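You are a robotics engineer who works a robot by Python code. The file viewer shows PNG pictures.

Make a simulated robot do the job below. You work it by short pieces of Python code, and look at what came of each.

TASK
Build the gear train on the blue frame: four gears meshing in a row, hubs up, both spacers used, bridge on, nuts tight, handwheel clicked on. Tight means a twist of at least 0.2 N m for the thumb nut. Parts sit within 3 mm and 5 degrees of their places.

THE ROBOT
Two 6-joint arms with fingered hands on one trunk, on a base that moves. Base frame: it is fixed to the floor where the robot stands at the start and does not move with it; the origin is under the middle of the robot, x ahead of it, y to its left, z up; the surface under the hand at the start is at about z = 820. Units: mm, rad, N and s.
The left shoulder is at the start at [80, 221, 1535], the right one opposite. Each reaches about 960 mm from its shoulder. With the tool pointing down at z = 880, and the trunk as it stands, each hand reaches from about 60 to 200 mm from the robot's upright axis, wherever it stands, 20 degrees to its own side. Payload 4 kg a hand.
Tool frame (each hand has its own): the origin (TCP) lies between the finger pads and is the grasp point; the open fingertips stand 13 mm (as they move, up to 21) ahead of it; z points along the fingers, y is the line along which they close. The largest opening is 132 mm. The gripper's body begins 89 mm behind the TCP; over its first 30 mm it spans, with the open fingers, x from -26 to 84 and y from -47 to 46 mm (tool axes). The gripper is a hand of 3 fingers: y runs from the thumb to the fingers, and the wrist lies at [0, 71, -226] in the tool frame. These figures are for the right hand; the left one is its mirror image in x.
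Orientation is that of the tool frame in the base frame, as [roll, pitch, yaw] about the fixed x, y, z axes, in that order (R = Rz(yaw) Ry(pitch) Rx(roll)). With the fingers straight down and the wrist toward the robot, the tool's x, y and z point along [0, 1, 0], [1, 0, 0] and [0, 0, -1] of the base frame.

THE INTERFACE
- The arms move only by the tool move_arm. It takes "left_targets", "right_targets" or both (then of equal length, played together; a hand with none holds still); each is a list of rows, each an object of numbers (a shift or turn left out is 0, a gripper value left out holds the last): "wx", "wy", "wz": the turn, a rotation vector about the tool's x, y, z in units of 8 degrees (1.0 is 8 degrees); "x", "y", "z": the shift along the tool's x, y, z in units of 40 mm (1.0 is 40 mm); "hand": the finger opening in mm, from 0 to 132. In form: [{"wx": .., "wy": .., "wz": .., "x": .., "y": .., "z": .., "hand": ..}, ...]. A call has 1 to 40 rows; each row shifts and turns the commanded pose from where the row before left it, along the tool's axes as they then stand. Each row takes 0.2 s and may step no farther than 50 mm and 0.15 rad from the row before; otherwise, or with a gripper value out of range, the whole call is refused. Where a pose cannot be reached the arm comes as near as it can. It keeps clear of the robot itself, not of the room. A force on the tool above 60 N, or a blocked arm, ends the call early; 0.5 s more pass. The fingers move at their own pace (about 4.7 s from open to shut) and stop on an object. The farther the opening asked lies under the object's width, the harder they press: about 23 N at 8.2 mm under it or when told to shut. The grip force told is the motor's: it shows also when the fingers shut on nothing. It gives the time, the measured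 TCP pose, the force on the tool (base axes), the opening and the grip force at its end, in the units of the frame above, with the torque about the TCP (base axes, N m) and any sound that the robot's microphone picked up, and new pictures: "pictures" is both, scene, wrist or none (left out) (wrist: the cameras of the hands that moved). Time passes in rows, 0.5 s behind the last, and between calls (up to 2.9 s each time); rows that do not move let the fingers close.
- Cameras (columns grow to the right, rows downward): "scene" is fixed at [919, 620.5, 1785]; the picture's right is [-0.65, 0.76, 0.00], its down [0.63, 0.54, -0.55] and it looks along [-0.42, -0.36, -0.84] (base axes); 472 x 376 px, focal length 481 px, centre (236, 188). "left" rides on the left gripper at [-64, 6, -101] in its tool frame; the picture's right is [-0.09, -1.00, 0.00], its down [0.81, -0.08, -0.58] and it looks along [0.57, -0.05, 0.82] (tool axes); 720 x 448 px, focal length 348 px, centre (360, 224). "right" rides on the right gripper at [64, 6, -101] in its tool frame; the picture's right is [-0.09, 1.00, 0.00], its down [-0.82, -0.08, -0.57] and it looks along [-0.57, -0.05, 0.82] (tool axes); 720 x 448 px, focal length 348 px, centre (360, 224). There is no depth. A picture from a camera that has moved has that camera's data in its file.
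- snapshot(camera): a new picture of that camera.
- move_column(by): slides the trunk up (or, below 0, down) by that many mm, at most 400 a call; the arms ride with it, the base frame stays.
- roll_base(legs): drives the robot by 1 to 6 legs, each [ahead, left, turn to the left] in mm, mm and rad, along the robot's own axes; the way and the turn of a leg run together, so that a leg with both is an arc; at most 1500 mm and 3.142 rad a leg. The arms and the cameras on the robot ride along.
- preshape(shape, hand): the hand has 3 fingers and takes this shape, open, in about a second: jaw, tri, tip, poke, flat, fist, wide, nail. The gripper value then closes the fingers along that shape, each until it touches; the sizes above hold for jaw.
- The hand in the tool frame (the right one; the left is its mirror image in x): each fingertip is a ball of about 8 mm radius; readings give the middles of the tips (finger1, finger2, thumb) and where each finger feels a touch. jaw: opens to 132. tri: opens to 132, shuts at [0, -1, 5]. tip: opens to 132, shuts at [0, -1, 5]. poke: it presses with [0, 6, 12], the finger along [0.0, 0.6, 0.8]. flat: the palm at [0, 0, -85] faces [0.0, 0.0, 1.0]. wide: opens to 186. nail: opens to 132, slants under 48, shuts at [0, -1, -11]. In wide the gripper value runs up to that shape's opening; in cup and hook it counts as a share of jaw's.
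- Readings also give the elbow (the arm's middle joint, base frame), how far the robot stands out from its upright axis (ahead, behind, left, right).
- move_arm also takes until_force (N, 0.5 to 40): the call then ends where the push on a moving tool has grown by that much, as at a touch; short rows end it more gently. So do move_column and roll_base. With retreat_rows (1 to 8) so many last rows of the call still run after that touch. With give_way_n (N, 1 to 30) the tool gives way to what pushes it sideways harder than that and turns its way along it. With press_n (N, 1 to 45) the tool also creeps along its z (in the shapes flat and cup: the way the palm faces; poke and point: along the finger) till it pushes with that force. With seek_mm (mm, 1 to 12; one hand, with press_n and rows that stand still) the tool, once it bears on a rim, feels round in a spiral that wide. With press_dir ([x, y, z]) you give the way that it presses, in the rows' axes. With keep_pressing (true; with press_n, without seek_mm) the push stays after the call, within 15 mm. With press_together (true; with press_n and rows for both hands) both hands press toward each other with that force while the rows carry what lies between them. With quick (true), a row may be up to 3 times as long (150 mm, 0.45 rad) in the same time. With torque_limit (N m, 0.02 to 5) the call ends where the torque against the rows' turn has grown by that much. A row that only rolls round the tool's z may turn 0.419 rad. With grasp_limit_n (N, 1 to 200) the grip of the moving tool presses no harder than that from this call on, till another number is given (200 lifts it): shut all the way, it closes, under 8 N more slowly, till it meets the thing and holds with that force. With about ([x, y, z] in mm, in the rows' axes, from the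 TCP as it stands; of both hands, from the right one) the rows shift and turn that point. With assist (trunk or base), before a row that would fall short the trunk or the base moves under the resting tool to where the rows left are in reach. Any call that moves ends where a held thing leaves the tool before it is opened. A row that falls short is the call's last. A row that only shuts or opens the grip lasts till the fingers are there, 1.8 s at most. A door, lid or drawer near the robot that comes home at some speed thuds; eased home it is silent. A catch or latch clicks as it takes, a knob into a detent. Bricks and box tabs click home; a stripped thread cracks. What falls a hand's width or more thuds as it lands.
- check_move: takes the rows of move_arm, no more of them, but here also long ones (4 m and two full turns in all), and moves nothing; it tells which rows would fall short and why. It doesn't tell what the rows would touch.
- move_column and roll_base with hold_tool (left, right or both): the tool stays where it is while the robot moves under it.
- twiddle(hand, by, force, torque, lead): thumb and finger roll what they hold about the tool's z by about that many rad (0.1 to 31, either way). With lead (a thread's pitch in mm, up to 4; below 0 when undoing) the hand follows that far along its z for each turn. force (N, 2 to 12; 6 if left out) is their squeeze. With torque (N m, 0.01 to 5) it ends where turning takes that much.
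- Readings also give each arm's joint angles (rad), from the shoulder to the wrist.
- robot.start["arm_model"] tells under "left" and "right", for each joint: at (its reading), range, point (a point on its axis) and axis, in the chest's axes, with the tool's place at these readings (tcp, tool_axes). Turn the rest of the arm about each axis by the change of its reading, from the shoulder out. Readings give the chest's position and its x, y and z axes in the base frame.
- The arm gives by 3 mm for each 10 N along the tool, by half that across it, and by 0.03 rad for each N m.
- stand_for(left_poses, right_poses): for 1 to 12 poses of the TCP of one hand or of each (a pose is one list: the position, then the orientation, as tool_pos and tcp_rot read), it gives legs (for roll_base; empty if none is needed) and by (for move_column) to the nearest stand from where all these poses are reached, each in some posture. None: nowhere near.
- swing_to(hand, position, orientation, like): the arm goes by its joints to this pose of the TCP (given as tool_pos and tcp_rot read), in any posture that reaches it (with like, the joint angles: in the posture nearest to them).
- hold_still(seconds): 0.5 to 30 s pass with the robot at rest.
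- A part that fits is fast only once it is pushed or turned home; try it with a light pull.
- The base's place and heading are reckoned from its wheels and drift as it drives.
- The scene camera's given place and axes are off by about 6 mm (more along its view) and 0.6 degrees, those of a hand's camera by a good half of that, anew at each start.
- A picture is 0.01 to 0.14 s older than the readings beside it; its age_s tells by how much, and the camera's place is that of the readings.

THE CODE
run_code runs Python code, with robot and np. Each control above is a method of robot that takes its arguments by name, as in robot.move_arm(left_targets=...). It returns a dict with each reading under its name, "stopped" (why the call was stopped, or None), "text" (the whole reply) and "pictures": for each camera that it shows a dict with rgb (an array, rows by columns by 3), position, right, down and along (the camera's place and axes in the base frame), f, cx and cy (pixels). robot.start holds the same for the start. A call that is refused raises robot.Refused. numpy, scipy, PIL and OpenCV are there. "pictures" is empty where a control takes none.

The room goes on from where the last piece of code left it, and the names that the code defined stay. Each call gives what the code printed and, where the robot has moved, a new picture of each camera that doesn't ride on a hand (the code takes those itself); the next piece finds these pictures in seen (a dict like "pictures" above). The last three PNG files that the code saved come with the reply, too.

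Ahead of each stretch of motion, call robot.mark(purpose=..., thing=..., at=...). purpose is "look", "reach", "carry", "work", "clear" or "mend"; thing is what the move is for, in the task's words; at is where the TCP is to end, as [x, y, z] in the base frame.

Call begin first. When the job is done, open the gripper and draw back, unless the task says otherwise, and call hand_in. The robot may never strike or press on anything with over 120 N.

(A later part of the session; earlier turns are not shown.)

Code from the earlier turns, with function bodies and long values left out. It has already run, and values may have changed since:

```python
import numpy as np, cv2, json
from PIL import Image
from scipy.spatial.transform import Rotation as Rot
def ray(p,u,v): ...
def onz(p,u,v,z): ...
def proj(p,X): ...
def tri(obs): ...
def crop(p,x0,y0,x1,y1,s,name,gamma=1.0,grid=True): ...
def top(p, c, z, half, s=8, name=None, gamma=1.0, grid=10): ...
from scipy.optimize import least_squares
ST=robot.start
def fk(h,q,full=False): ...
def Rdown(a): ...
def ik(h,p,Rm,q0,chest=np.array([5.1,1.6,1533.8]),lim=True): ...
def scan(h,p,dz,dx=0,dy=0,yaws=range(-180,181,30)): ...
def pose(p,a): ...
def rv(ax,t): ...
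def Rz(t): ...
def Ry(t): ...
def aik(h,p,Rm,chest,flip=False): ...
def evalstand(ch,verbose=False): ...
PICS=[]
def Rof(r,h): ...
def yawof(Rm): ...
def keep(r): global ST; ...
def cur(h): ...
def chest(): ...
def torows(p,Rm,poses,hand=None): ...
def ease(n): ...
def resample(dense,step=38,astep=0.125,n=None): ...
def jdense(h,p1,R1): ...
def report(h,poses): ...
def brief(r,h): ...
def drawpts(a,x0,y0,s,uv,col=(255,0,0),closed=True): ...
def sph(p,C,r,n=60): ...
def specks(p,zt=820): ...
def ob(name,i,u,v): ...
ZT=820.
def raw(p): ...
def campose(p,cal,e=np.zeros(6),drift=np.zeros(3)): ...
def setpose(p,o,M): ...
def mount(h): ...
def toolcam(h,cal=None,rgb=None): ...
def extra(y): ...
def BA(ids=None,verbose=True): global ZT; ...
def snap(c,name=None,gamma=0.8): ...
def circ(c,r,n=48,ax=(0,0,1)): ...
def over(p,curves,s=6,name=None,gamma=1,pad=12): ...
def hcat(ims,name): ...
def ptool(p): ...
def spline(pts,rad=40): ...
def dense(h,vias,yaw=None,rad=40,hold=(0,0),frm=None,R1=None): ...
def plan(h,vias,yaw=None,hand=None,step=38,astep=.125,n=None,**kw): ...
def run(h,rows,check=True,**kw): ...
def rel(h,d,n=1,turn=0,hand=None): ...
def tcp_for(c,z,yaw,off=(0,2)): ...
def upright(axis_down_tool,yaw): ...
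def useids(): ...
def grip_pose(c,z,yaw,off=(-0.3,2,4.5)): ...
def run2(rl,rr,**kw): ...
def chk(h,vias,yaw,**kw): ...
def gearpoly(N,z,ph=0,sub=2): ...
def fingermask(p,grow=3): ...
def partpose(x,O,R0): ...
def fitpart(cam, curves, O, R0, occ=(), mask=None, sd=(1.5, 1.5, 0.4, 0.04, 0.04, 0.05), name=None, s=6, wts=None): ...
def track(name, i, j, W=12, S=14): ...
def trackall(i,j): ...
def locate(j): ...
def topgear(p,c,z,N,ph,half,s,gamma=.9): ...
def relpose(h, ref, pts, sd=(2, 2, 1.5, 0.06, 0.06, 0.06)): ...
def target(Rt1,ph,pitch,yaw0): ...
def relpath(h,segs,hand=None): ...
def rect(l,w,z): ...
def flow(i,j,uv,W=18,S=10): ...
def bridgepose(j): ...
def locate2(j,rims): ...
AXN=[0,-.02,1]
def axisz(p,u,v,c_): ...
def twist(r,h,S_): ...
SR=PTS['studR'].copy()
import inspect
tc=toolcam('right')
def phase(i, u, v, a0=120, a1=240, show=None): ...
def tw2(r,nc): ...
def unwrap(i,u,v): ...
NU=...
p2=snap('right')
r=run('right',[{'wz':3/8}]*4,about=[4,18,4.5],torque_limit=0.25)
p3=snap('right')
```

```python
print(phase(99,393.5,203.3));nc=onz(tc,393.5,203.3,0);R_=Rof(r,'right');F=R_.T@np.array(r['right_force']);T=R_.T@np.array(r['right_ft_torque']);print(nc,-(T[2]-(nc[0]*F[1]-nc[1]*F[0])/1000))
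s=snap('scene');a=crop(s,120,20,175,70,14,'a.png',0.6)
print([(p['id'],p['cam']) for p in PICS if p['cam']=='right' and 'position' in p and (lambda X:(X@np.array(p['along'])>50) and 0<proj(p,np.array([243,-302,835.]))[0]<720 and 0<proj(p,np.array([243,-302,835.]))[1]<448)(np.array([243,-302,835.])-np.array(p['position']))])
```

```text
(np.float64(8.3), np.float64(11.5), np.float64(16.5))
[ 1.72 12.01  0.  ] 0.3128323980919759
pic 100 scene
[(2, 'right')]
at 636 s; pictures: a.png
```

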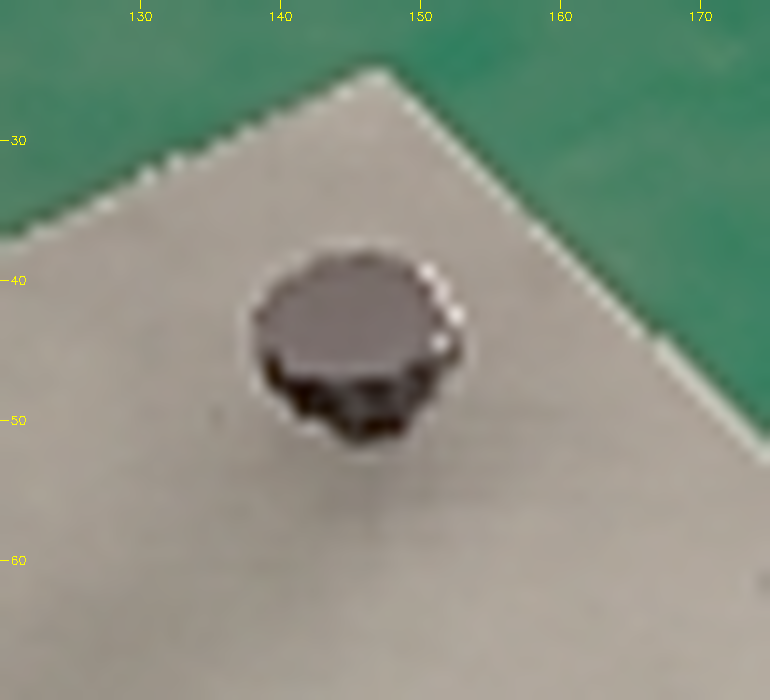

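```python
s=PICS[100]
for zt in (843,847,851,855):
    c=onz(s,145.5,42.6,zt);print(zt,c.round(1),proj(s,circ(np.r_[c[:2],ZT],10))[:,1].max().round(1),np.ptp(proj(s,circ(c,22.5))[:,0]).round(1))
p2_=PICS[2];print(proj(p2_,np.array([243,-302,835.])))
u,v=proj(p2_,np.array([243,-302,835.])).astype(int);crop(p2_,max(0,u-40),max(0,v-40),min(720,u+40),min(448,v+40),8,'a.png',.6)
p0,R0=cur('right');cmd0=np.r_[SR[:2],902]-R0@np.array([4,18,4.5]);g0=np.r_[SR[:2],902]-R0@np.array([0,1.8,4.5])
for vias,yaw,hold in [([g0+[0,0,55],(440,-270,945),(260,-300,915)],15,(45,60)),([g0+[0,0,55],(400,-260,945),(260,-300,915)],15,(45,40)),([g0+[0,0,55],(370,-240,945),(260,-300,915)],15,(45,20)),([g0+[0,0,55],(250,-300,915)],15,(45,0))]:
    rows=torows(p0,R0,[(g0,R0)])+plan('right',vias,R1=upright(AXN,yaw),frm=(g0,R0),hold=hold,rad=60)
    print(len(rows),robot.check_move(right_targets=rows)['text'].split('\n')[0])
```

```text
843 [ 240.5 -305.9  843. ] 50.8 15.6
847 [ 243.4 -302.   847. ] 51.9 15.7
851 [ 246.3 -298.1  851. ] 53.0 15.8
855 [ 249.2 -294.2  855. ] 54.2 15.8
[154.84 408.1 ]
27 right hand would fall short: row 14, 15, 16, 17, 18, 19, 20, 21, 22, 23, 24, 25, 26, 27 (row 14: the arm would meet the robot's body; short by 13.0 mm and 0.07 rad; another posture of the arm reaches the last pose; with assist the robot looks for a place from which the rows are in reach)
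26 right hand would fall short: row 14, 15, 16, 17, 18, 19, 20, 21, 22, 23, 24, 25, 26 (row 14: the arm would meet the robot's body; short by 11.0 mm and 0.07 rad; another posture of the arm reaches the last pose; with assist the robot looks for a place from which the rows are in reach)
26 right hand would fall short: row 15, 16, 17, 18, 19, 20, 21, 22, 23, 24, 25, 26 (row 15: the arm would meet the robot's body; short by 21.0 mm and 0.122 rad; another posture of the arm reaches the last pose; with assist the robot looks for a place from which the rows are in reach)
25 right hand would fall short: row 15, 16, 17, 18, 19, 20, 21, 22, 23, 24, 25 (row 15: the arm would meet the robot's body; short by 21.0 mm and 0.122 rad; another posture of the arm reaches the last pose; with assist the robot looks for a place from which the rows are in reach)
at 636 s; pictures: scene, a.png
```

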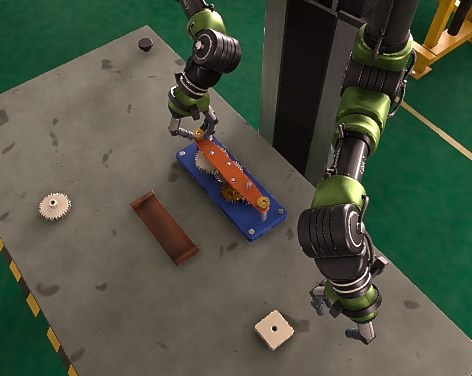

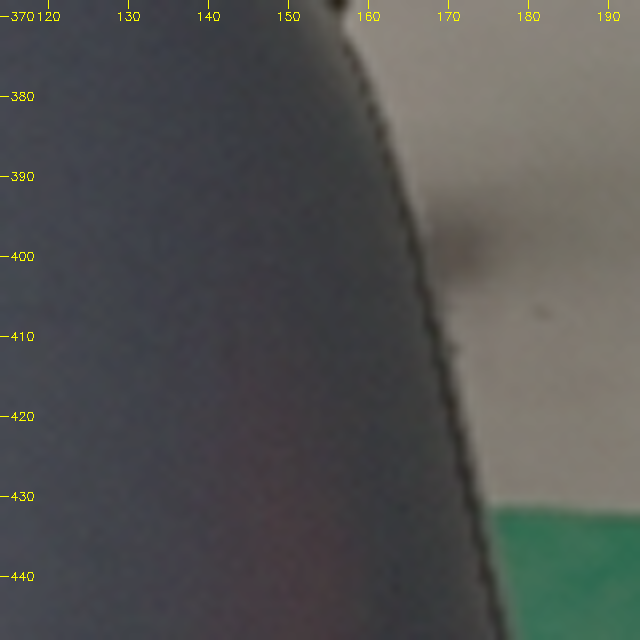

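```python
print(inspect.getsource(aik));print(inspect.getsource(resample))
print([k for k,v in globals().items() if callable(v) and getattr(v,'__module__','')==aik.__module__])
for vias,yaw,hold in [([g0+[0,0,55],(440,-270,945),(260,-300,915)],15,(45,60))]:
    ps=resample(dense('right',vias,R1=upright(AXN,yaw),frm=(g0,R0),hold=hold,rad=60),38,.125,None)
    for i,(p_,R_) in enumerate(ps):
        a=aik('right',p_,R_,chest());print(i+2,p_.round(0),round(yawof(R_)),np.round(a[0],2),round(a[1],2),np.round(a[2]))
```

```text
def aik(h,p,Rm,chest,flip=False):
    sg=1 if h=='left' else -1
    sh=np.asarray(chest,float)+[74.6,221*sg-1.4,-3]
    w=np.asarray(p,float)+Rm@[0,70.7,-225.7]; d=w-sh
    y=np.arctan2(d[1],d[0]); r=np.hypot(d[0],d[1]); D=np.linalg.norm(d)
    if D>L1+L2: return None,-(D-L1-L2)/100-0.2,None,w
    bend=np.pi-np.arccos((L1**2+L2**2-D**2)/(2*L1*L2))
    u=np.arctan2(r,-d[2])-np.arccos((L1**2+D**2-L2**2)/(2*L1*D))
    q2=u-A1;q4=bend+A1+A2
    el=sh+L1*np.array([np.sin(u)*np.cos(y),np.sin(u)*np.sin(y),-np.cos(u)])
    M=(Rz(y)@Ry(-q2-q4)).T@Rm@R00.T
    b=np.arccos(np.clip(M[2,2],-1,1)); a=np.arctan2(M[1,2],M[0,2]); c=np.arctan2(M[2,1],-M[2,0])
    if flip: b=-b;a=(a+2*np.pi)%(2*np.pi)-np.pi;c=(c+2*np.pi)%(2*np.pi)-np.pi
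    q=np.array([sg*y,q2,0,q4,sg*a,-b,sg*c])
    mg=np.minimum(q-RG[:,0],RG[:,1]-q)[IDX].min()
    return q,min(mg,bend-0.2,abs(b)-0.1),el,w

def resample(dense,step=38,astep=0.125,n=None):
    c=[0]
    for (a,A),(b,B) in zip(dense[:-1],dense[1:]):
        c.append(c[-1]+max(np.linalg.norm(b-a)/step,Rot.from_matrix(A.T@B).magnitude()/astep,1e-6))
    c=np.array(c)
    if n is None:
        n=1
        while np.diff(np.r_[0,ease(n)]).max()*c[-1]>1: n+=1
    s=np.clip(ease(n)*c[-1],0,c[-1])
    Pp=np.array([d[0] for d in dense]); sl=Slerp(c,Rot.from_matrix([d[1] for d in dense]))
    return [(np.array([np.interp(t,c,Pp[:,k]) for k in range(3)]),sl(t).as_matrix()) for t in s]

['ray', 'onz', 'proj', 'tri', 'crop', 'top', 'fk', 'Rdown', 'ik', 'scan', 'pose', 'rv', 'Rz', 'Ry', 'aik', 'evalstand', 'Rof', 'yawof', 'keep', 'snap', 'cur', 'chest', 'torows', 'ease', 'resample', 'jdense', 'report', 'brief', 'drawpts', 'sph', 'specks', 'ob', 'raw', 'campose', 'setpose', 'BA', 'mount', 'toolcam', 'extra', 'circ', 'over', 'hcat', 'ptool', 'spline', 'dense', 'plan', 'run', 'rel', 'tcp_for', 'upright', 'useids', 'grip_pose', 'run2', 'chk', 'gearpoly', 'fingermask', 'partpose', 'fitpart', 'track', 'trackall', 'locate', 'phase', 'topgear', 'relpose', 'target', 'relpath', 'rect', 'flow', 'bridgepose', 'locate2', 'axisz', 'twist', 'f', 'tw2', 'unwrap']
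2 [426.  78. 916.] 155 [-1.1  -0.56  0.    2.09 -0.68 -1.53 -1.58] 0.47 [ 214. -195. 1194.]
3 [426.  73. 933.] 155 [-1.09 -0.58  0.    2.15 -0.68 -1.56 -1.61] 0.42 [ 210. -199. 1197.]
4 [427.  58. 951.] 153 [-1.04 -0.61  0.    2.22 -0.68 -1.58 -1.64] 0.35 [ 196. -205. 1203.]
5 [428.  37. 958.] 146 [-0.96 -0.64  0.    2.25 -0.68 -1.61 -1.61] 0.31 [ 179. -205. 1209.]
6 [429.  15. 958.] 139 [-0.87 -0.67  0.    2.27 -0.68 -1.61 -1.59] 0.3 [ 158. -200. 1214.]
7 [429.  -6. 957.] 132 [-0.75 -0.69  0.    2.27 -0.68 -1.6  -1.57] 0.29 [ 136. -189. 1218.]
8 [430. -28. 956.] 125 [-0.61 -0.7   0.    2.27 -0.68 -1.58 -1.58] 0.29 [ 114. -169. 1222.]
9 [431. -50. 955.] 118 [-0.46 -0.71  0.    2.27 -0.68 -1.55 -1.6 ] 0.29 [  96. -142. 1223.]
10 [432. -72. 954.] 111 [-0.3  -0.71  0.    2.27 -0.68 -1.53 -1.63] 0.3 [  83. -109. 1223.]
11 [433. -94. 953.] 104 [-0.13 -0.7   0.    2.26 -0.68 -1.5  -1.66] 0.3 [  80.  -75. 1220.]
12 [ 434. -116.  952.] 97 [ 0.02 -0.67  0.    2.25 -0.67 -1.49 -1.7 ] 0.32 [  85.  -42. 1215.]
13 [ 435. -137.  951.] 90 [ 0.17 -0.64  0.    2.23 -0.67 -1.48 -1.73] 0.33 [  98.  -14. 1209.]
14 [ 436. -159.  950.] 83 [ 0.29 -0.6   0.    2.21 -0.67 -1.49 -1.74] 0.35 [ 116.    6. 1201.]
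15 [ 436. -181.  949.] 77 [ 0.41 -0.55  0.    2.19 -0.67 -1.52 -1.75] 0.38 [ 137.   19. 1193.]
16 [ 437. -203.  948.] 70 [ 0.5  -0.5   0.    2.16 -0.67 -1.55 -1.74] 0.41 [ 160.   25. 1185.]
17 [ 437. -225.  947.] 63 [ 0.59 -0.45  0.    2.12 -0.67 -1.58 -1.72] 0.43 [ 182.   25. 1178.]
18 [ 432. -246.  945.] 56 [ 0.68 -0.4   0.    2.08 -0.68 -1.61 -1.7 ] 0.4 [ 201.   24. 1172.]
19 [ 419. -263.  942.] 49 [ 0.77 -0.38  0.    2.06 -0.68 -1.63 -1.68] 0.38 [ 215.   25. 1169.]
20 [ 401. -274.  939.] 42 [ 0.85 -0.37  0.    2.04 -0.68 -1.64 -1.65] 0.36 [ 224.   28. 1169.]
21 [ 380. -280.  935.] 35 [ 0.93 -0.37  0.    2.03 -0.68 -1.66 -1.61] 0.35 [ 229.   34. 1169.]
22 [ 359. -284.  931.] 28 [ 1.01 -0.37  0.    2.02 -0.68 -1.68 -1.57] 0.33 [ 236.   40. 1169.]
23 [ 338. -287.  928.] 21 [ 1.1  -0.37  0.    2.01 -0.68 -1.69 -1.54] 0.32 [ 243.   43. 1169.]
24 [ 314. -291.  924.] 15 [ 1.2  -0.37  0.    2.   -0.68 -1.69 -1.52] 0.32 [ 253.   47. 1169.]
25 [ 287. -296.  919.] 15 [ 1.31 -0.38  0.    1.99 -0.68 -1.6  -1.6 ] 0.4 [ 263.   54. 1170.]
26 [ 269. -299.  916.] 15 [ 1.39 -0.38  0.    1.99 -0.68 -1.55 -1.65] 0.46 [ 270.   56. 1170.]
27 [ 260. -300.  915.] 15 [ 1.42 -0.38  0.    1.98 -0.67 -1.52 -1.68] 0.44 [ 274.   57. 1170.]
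at 636 s; pictures: none, as the robot has not moved
```

```python
res=[]
for vx in (470,500,530,560):
  for vy in (-190,-250):
    for h1 in (60,150):
        vias=[g0+[0,0,55],(vx,vy,945),(262,-300,912)]
        rows=torows(p0,R0,[(g0,R0)])+plan('right',vias,R1=upright(AXN,15),frm=(g0,R0),hold=(40,h1),rad=90)
        t=robot.check_move(right_targets=rows)['text'].split('\n')[0]
        print(vx,vy,h1,len(rows),t[:60])
```

```text
470 -190 60 27 right hand would fall short: row 15, 16, 17, 18, 19, 20, 21,
470 -190 150 29 right hand would fall short: row 18, 19, 20, 21, 22, 23, 24,
470 -250 60 27 right hand would fall short: row 14, 15, 16, 17, 18, 19, 20,
470 -250 150 29 right hand would fall short: row 17, 18, 19, 20, 21, 22, 23,
500 -190 60 27 right hand would fall short: row 15, 16, 17, 18, 19, 20, 21,
500 -190 150 29 right hand would fall short: row 18, 19, 20, 21, 22, 23, 24,
500 -250 60 27 right hand would fall short: row 14, 15, 16, 17, 18, 19, 20,
500 -250 150 29 right hand would fall short: row 16, 17, 18, 19, 20, 21, 22,
530 -190 60 27 right hand would fall short: row 15, 16, 17, 18, 19, 20, 21,
530 -190 150 29 every row is in reach
530 -250 60 27 right hand would fall short: row 14 (row 14: the arm would m
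530 -250 150 29 every row is in reach
560 -190 60 27 right hand would fall short: row 20, 21, 22, 23 (row 20: the
560 -190 150 29 every row is in reach
560 -250 60 27 every row is in reach
560 -250 150 29 every row is in reach
at 636 s; pictures: scene
```

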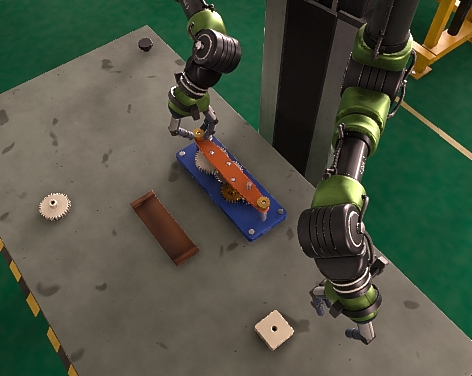

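```python
hov=np.array([246,-302,898.])
vias=[g0+[0,0,55],(545,-245,950),hov+[35,0,22],hov]
rel_rows=[{'x':.8/40,'y':3.1/40,'z':-.3/40,'hand':66}]*5
rows=plan('right',vias,R1=upright(AXN,12),frm=(g0,R0),hold=(35,150),rad=[30,120,25]);print(len(rows))
t=robot.check_move(right_targets=rel_rows+rows+[{'z':1.4}])['text'].split('\n')[0];print(t)
assert t.startswith('every')
robot.mark(purpose='clear',thing='right thumb nut',at=g0.round(0).tolist())
r=run('right',rel_rows);print(ST['right_fingertips'])
robot.mark(purpose='reach',thing='handwheel',at=[243,-302,846])
r=run('right',rows)
p=snap('right','b.png');print(ST['right_fingertips'])
```

```text
28
every row is in reach
t 637.1 stop: None | right [427.2, 76.2, 905.4] yaw 154.2 z-axis [-0.0112, -0.0079] F [-0.1, 0.2, -0.2] T [0.03, -0.03, 0.0] open 66.4 gf 0.1
    right joints allow a turn about the tool's z of: [0.698, -1.047]
[[11.7, 41.6, 6.6], [-12.4, 41.7, 4.8], [0.1, -41.4, 4.7]]
t 643.3 stop: None | right [241.7, -299.9, 899.0] yaw 11.5 z-axis [0.0298, 0.002] F [-0.3, -0.1, -0.4] T [0.01, -0.05, -0.01] open 66.0 gf 0.0
    right joints allow a turn about the tool's z of: [0.873, -1.047]
pic 101 right
[[11.7, 41.6, 6.6], [-12.9, 40.1, 5.1], [0.1, -41.4, 4.7]]
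at 643 s; pictures: scene, b.png
```

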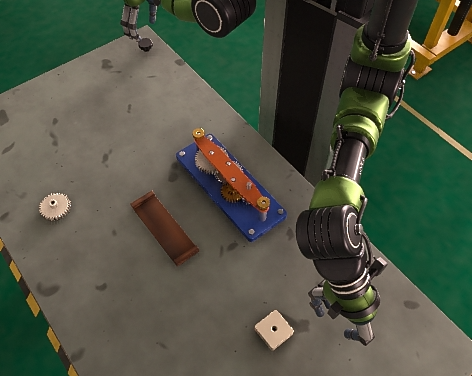

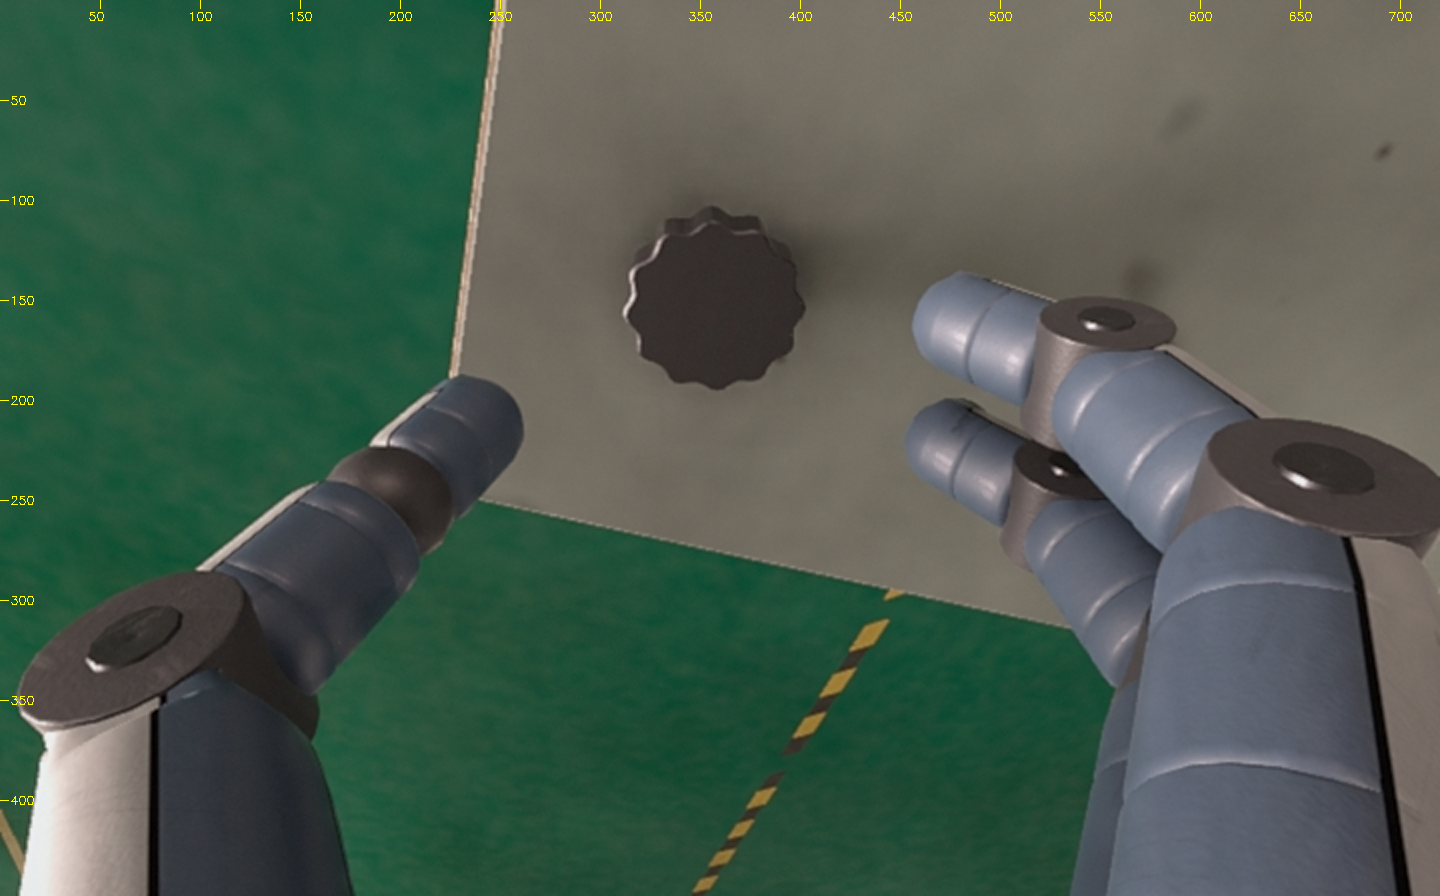

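```python
p=PICS[101];crop(p,300,92,415,205,9,'a.png',.55)
tipsuv=[(355.5,110.5),(379,115.5),(396,132),(402.5,153.5),(396.5,174),(380.5,189),(358.5,195),(337,191),(319.5,177),(312.5,157),(317,134.5),(333,117.5)]
for zt in (843,845,847,849,851):
    X=np.array([onz(p,u,v,zt) for u,v in tipsuv]);c=X.mean(0);print(zt,c.round(1),np.linalg.norm(X-c,axis=1).round(1),onz(PICS[100],145.5,42.6,zt).round(1))
print(np.degrees(np.arctan2(*((X-c)@p['tR'])[:,1::-1].T)).round(0))
```

```text
843 [ 243.8 -305.3  843. ] [20.9 21.  20.7 21.2 21.4 21.4 21.4 21.5 21.4 21.  20.9 20.9] [ 240.5 -305.9  843. ]
845 [ 243.6 -304.5  845. ] [20.7 20.7 20.4 20.9 21.2 21.2 21.1 21.2 21.1 20.7 20.6 20.6] [ 242. -304.  845.]
847 [ 243.5 -303.6  847. ] [20.4 20.4 20.2 20.6 20.9 20.9 20.8 20.9 20.9 20.4 20.3 20.3] [ 243.4 -302.   847. ]
849 [ 243.3 -302.7  849. ] [20.1 20.1 19.9 20.3 20.6 20.6 20.5 20.6 20.6 20.2 20.1 20. ] [ 244.8 -300.1  849. ]
851 [ 243.2 -301.9  851. ] [19.8 19.8 19.6 20.1 20.3 20.3 20.2 20.3 20.3 19.9 19.8 19.8] [ 246.3 -298.1  851. ]
[   3.   32.   63.   93.  123.  153. -176. -146. -115.  -86.  -55.  -25.]
at 643 s; pictures: a.png
```

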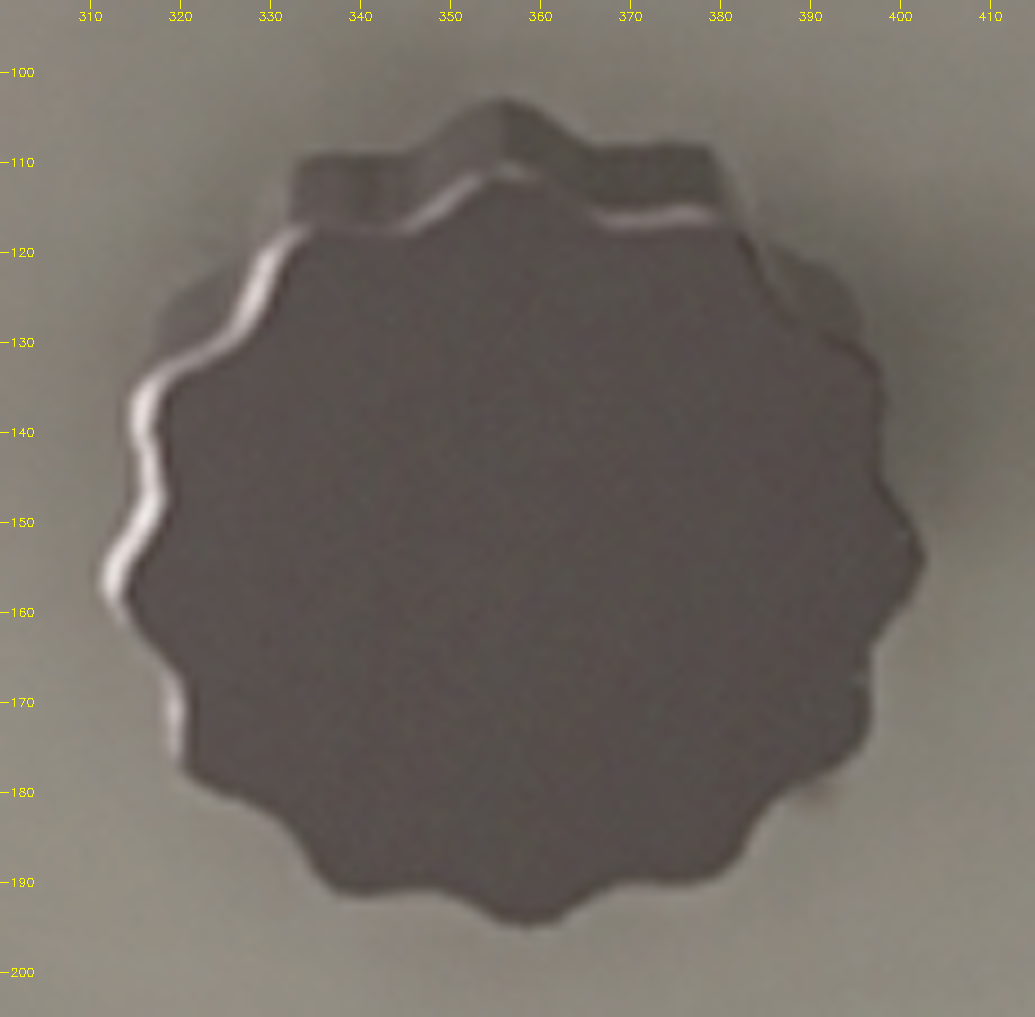

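```python
zt=845.5;X=np.array([onz(p,u,v,zt) for u,v in tipsuv]);HW=X.mean(0)
for th in (8,10,12,14): print(th,proj(p,X[0]-[0,0,th]).round(1),proj(p,X[1]-[0,0,th]).round(1))
R1=upright(AXN,23);g=np.r_[HW[:2],840.5]-R1@np.array([0,0.5,4.7]);print(g)
rows=plan('right',[g],R1=R1,hand=58,step=16);print(len(rows),robot.check_move(right_targets=rows)['text'].split('\n')[0])
```

```text
8 [355.1 105. ] [377.6 109.9]
10 [355.  103.7] [377.3 108.5]
12 [354.9 102.5] [377.  107.2]
14 [354.8 101.2] [376.7 106. ]
[ 243.06 -304.48  845.19]
5 every row is in reach
at 643 s; pictures: scene
```

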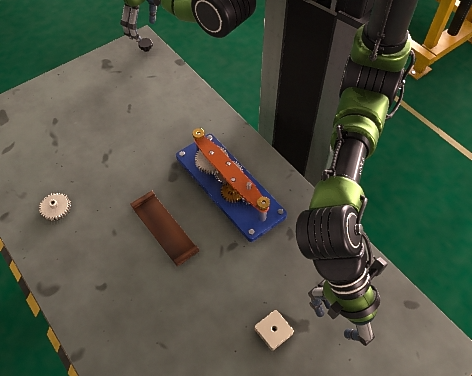

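```python
r=run('right',rows);print(ST['right_fingertips'])
p=snap('right','b.png');crop(p,250,125,470,300,5,'a.png',.6)
```

```text
t 644.7 stop: None | right [244.1, -304.5, 842.2] yaw 22.8 z-axis [0.0212, 0.0078] F [-0.5, -0.1, 0.8] T [-0.05, 0.01, 0.0] open 57.5 gf 0.1
    right joints allow a turn about the tool's z of: [1.396, -0.873]
[[12.2, 36.7, 5.1], [-12.4, 37.2, 5.7], [0.2, -37.0, 3.8]]
pic 102 right
at 645 s; pictures: scene, b.png, a.png
```

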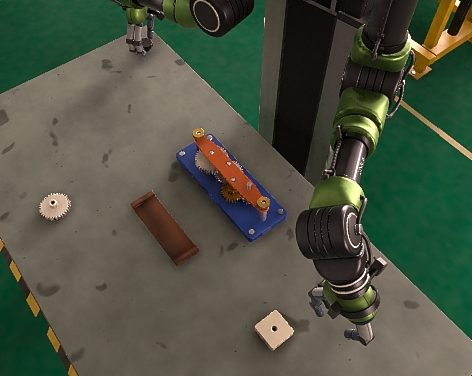

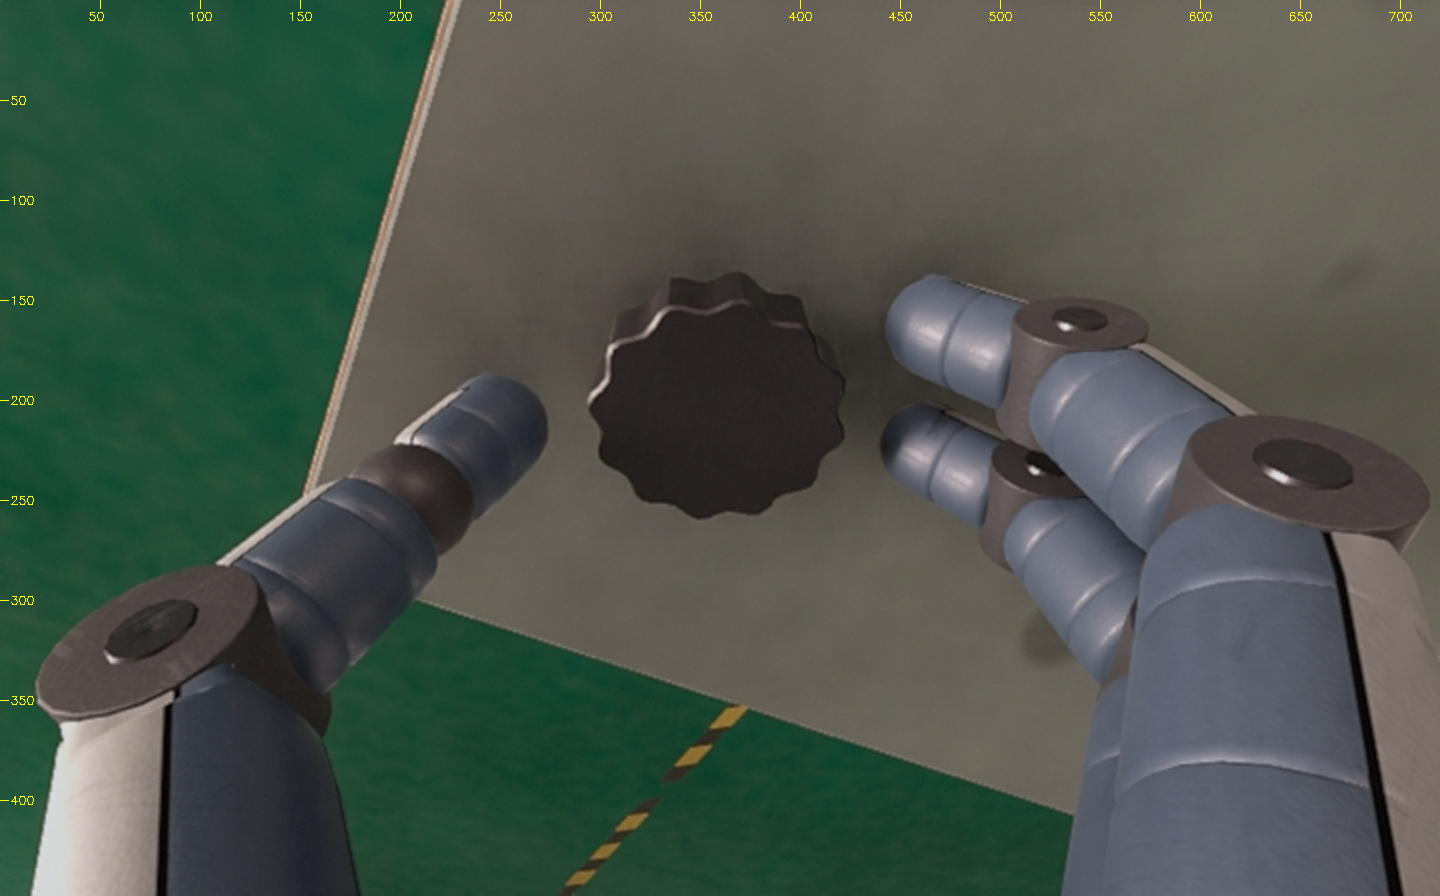

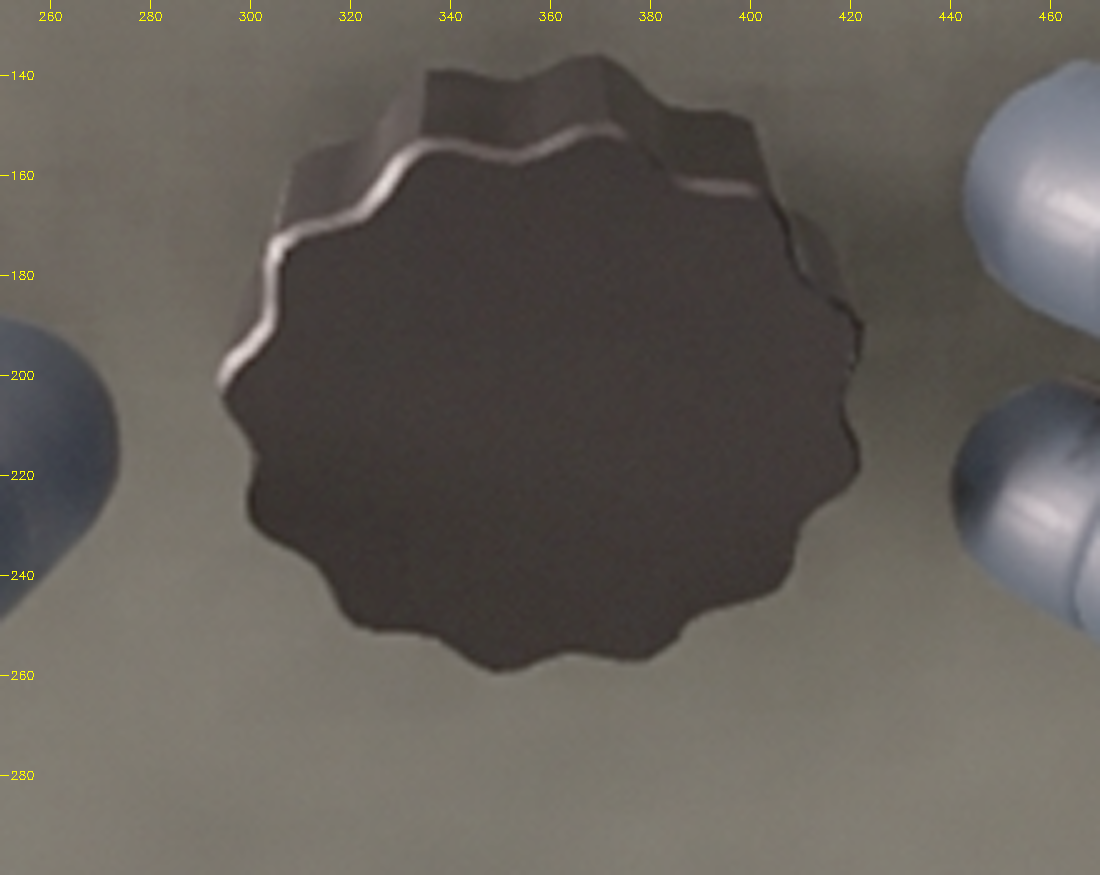

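```python
tips2=[(371,150.5),(402,162.5),(422,190),(421.8,218),(406.5,242),(379.5,257),(350,259.5),(321,250),(300,228),(293.7,201.5),(304.7,174),(334,153.7)]
def fitw(x,dp=np.zeros(3)):
    A=np.radians(x[4]-30*np.arange(12));return x[:3]+x[3]*np.stack([np.cos(A),np.sin(A),0*A],1)+dp
for dz in (0,1.5,3):
    f_=lambda x:np.r_[(proj(PICS[101],fitw(x,np.r_[x[5:7],0]))-tipsuv).ravel(),(proj(PICS[102],fitw(x,np.array([0,0,-dz])))-tips2).ravel(),x[5:7]/2]
    s_=least_squares(f_,np.r_[HW,21,98,0,0]);print(dz,s_.x.round(2),np.sqrt((s_.fun**2).mean()).round(2), (PICS[102]['tR'].T@(s_.x[:3]-[0,0,dz]-PICS[102]['tp'])).round(2))
```

```text
0 [ 244.43 -302.52  846.92   20.55   98.11   -0.93   -1.1 ] 0.61 [ 1.7   1.18 -4.69]
1.5 [ 243.89 -300.98  850.98   19.99   98.11   -0.69   -0.87] 0.61 [ 3.31  1.33 -7.25]
3 [ 243.36 -299.45  855.04   19.42   98.11   -0.45   -0.64] 0.61 [ 4.93  1.49 -9.81]
at 645 s; pictures: none, as the robot has not moved
```

```python
r=run('right',[{'x':.5/40,'z':-2.2/40,'hand':52},{'x':.5/40,'z':-1.8/40,'hand':48}]+[{'hand':0}]*6,grasp_limit_n=200);print(ST['right_fingertips'])
p=snap('right','b.png');crop(p,250,125,470,300,5,'a.png',.6)
```

```text
t 647.6 stop: None | right [244.5, -304.8, 846.7] yaw 22.8 z-axis [0.0194, 0.007] F [-0.3, -0.6, -0.1] T [0.02, -0.05, 0.01] open 34.8 gf 23.3
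    left_mean force: [-0.1, -0.13, 0.0]
    right_mean force: [0.13, -0.12, -0.08]
    right_touch: [[9.8, 21.5, 5.7], [-8.1, 20.4, 5.3], [0.4, -17.6, 2.8]]
    right joints allow a turn about the tool's z of: [1.396, -0.873]
[[12.1, 26.3, 4.7], [-11.8, 25.2, 5.7], [-0.2, -22.8, 3.0]]
pic 103 right
at 648 s; pictures: scene, b.png, a.png
```

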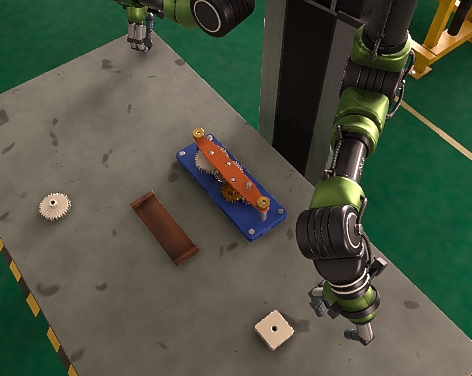

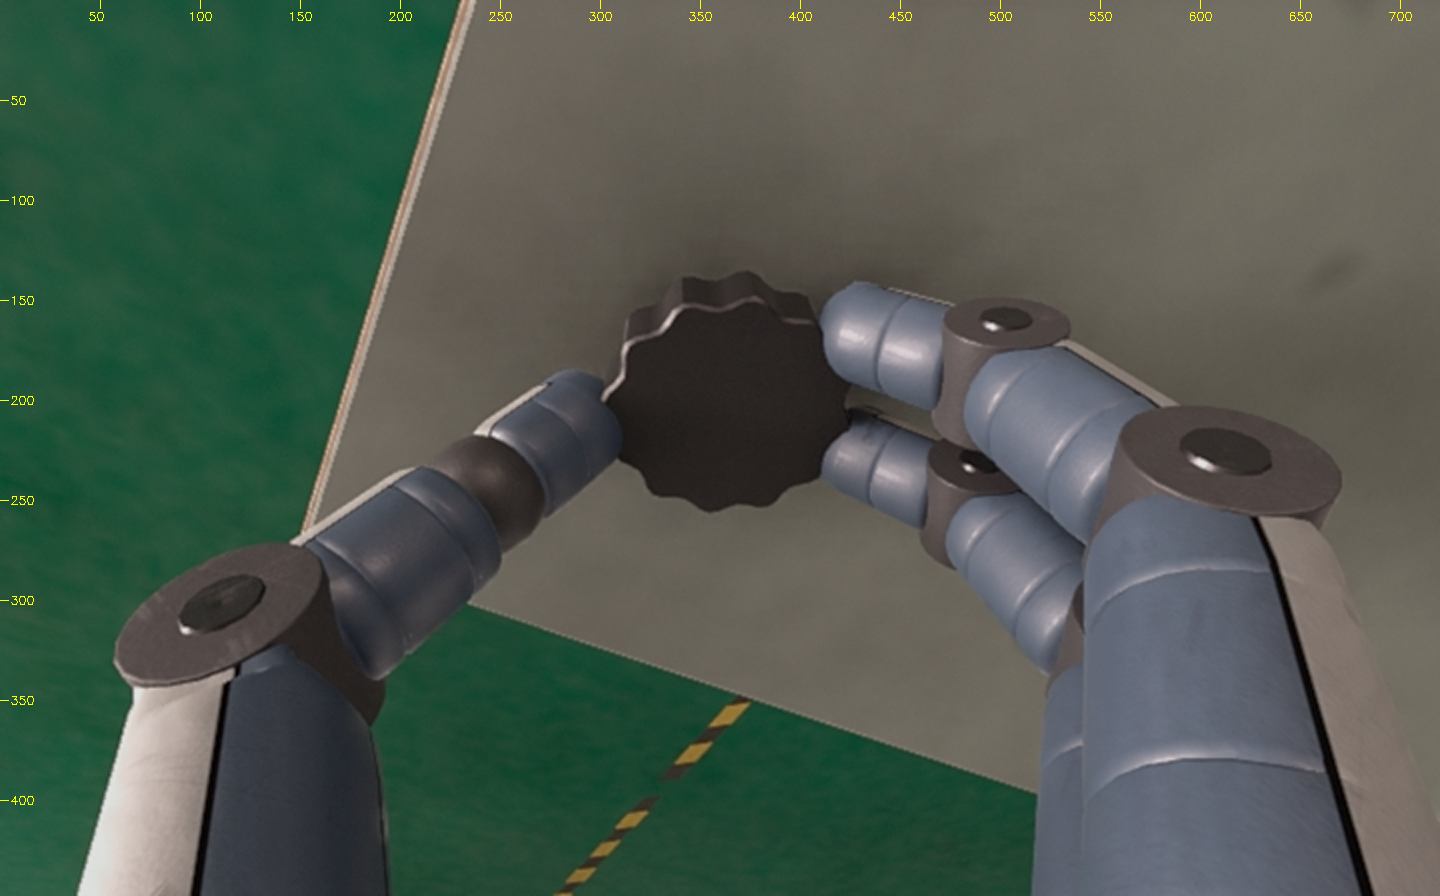

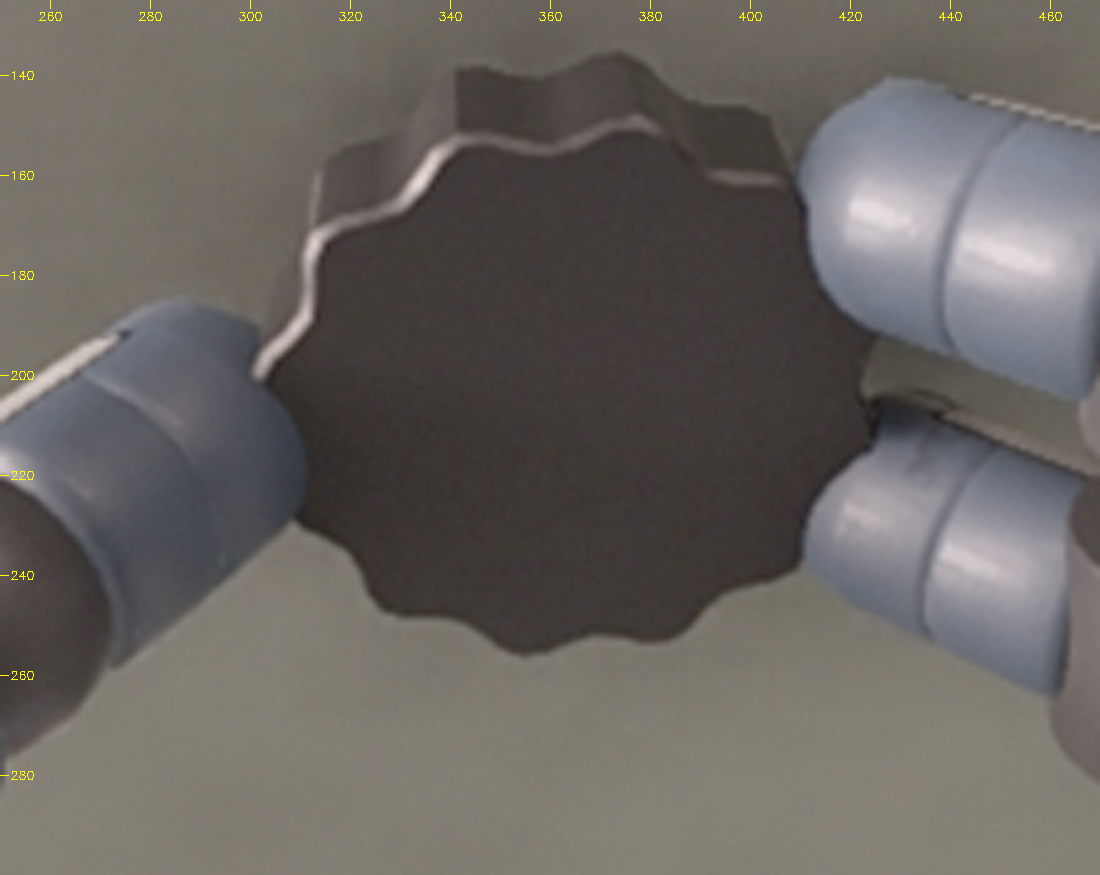

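```python
tips3={0:(377,148.3),1:(407.5,160.8),5:(383,253),6:(355.2,256.2),7:(327,247),9:(301,199.5),10:(312.7,172),11:(341,152)}
def wheel(tips,R_=20.7,free=True):
    def pts(x):
        A=np.radians(x[3]+30*np.array(list(tips)));return x[:3]+(R_*np.stack([np.cos(A),np.sin(A),0*A],1))@Rot.from_rotvec([x[4],x[5],0]).as_matrix().T
    f_=lambda x:np.r_[(proj(tc,pts(x))-np.array(list(tips.values()))).ravel(),(x[4:6]-[.02,0])*(0 if free else 1000)]
    s_=least_squares(f_,[0,2,0,15,0,0]);ax=Rot.from_rotvec([*s_.x[4:6],0]).as_matrix()[:,2];print(R_,s_.x[:4].round(2),ax.round(3),np.sqrt((s_.fun**2).mean()).round(2));return s_.x[:3],ax
for R_ in (20.5,21): wheel(dict(enumerate(tips2)),R_);wheel(tips3,R_);wheel(tips3,R_,False)
SH=np.array([456.9,259.6,907.6])
p0,R0=cur('right')
for yaw in (165,172):
  for via in ((545,-245,950),(560,-230,950)):
    R1=upright(AXN,yaw);g=np.r_[SH[:2],922]-R1@np.array([.8,2.5,25])
    rows=plan('right',[p0+[0,0,45],via,g+[15,-50,15],g],R1=R1,hold=(170,30),rad=[30,130,30],step=42)
    print(yaw,via,len(rows),robot.check_move(right_targets=rows[:39]+[{'z':1}])['text'].split('\n')[0][:200])
```

```text
20.5 [ 2.49  0.78 -3.75 14.32] [-0.   -0.01  1.  ] 0.58
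20.5 [ 1.16  2.46 -0.13 14.87] [-0.02 -0.06  1.  ] 0.36
20.5 [ 1.61  2.52 -1.02 14.49] [-0.   -0.02  1.  ] 0.57
21 [ 1.06  0.65 -1.48 14.32] [-0.   -0.01  1.  ] 0.58
21 [-0.31  2.38  2.23 14.87] [-0.02 -0.06  1.  ] 0.36
21 [ 0.15  2.43  1.32 14.49] [-0.   -0.02  1.  ] 0.57
165 (545, -245, 950) 28 every row is in reach
165 (560, -230, 950) 28 every row is in reach
172 (545, -245, 950) 29 every row is in reach
172 (560, -230, 950) 29 every row is in reach
at 648 s; pictures: scene
```

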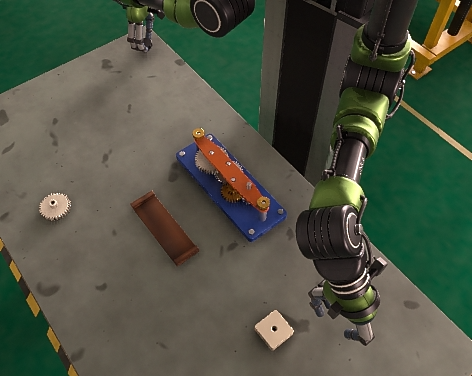

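```python
AXW=[-.005,-.035,1]
R1=upright(AXW,168);g=np.r_[SH[:2],922]-R1@np.array([.9,1.7,25])
rows=plan('right',[p0+[0,0,45],(545,-245,950),g+[15,-50,12],g],R1=R1,hold=(170,30),rad=[30,130,30],step=42)
robot.mark(purpose='carry',thing='handwheel',at=(g-[0,0,28]).round(0).tolist())
r=run('right',rows);print(g,ST['right_fingertips'])
p=snap('right','b.png');crop(p,250,125,470,300,5,'a.png',.6)
```

```text
t 654.6 stop: None | right [457.6, 258.3, 948.1] yaw 167.9 z-axis [-0.0377, -0.0012] F [-0.3, 0.0, 0.0] T [-0.02, -0.05, 0.01] open 34.5 gf 22.6
    right_touch: [[9.9, 20.0, 4.7], [-8.8, 19.7, 4.7], [-0.4, -17.5, 3.3]]
    right joints allow a turn about the tool's z of: [0.524, -1.047]
[459.63 260.07 946.92] [[12.1, 24.7, 4.9], [-11.7, 23.6, 4.8], [0.2, -23.8, 3.0]]
pic 104 right
at 655 s; pictures: scene, b.png, a.png
```

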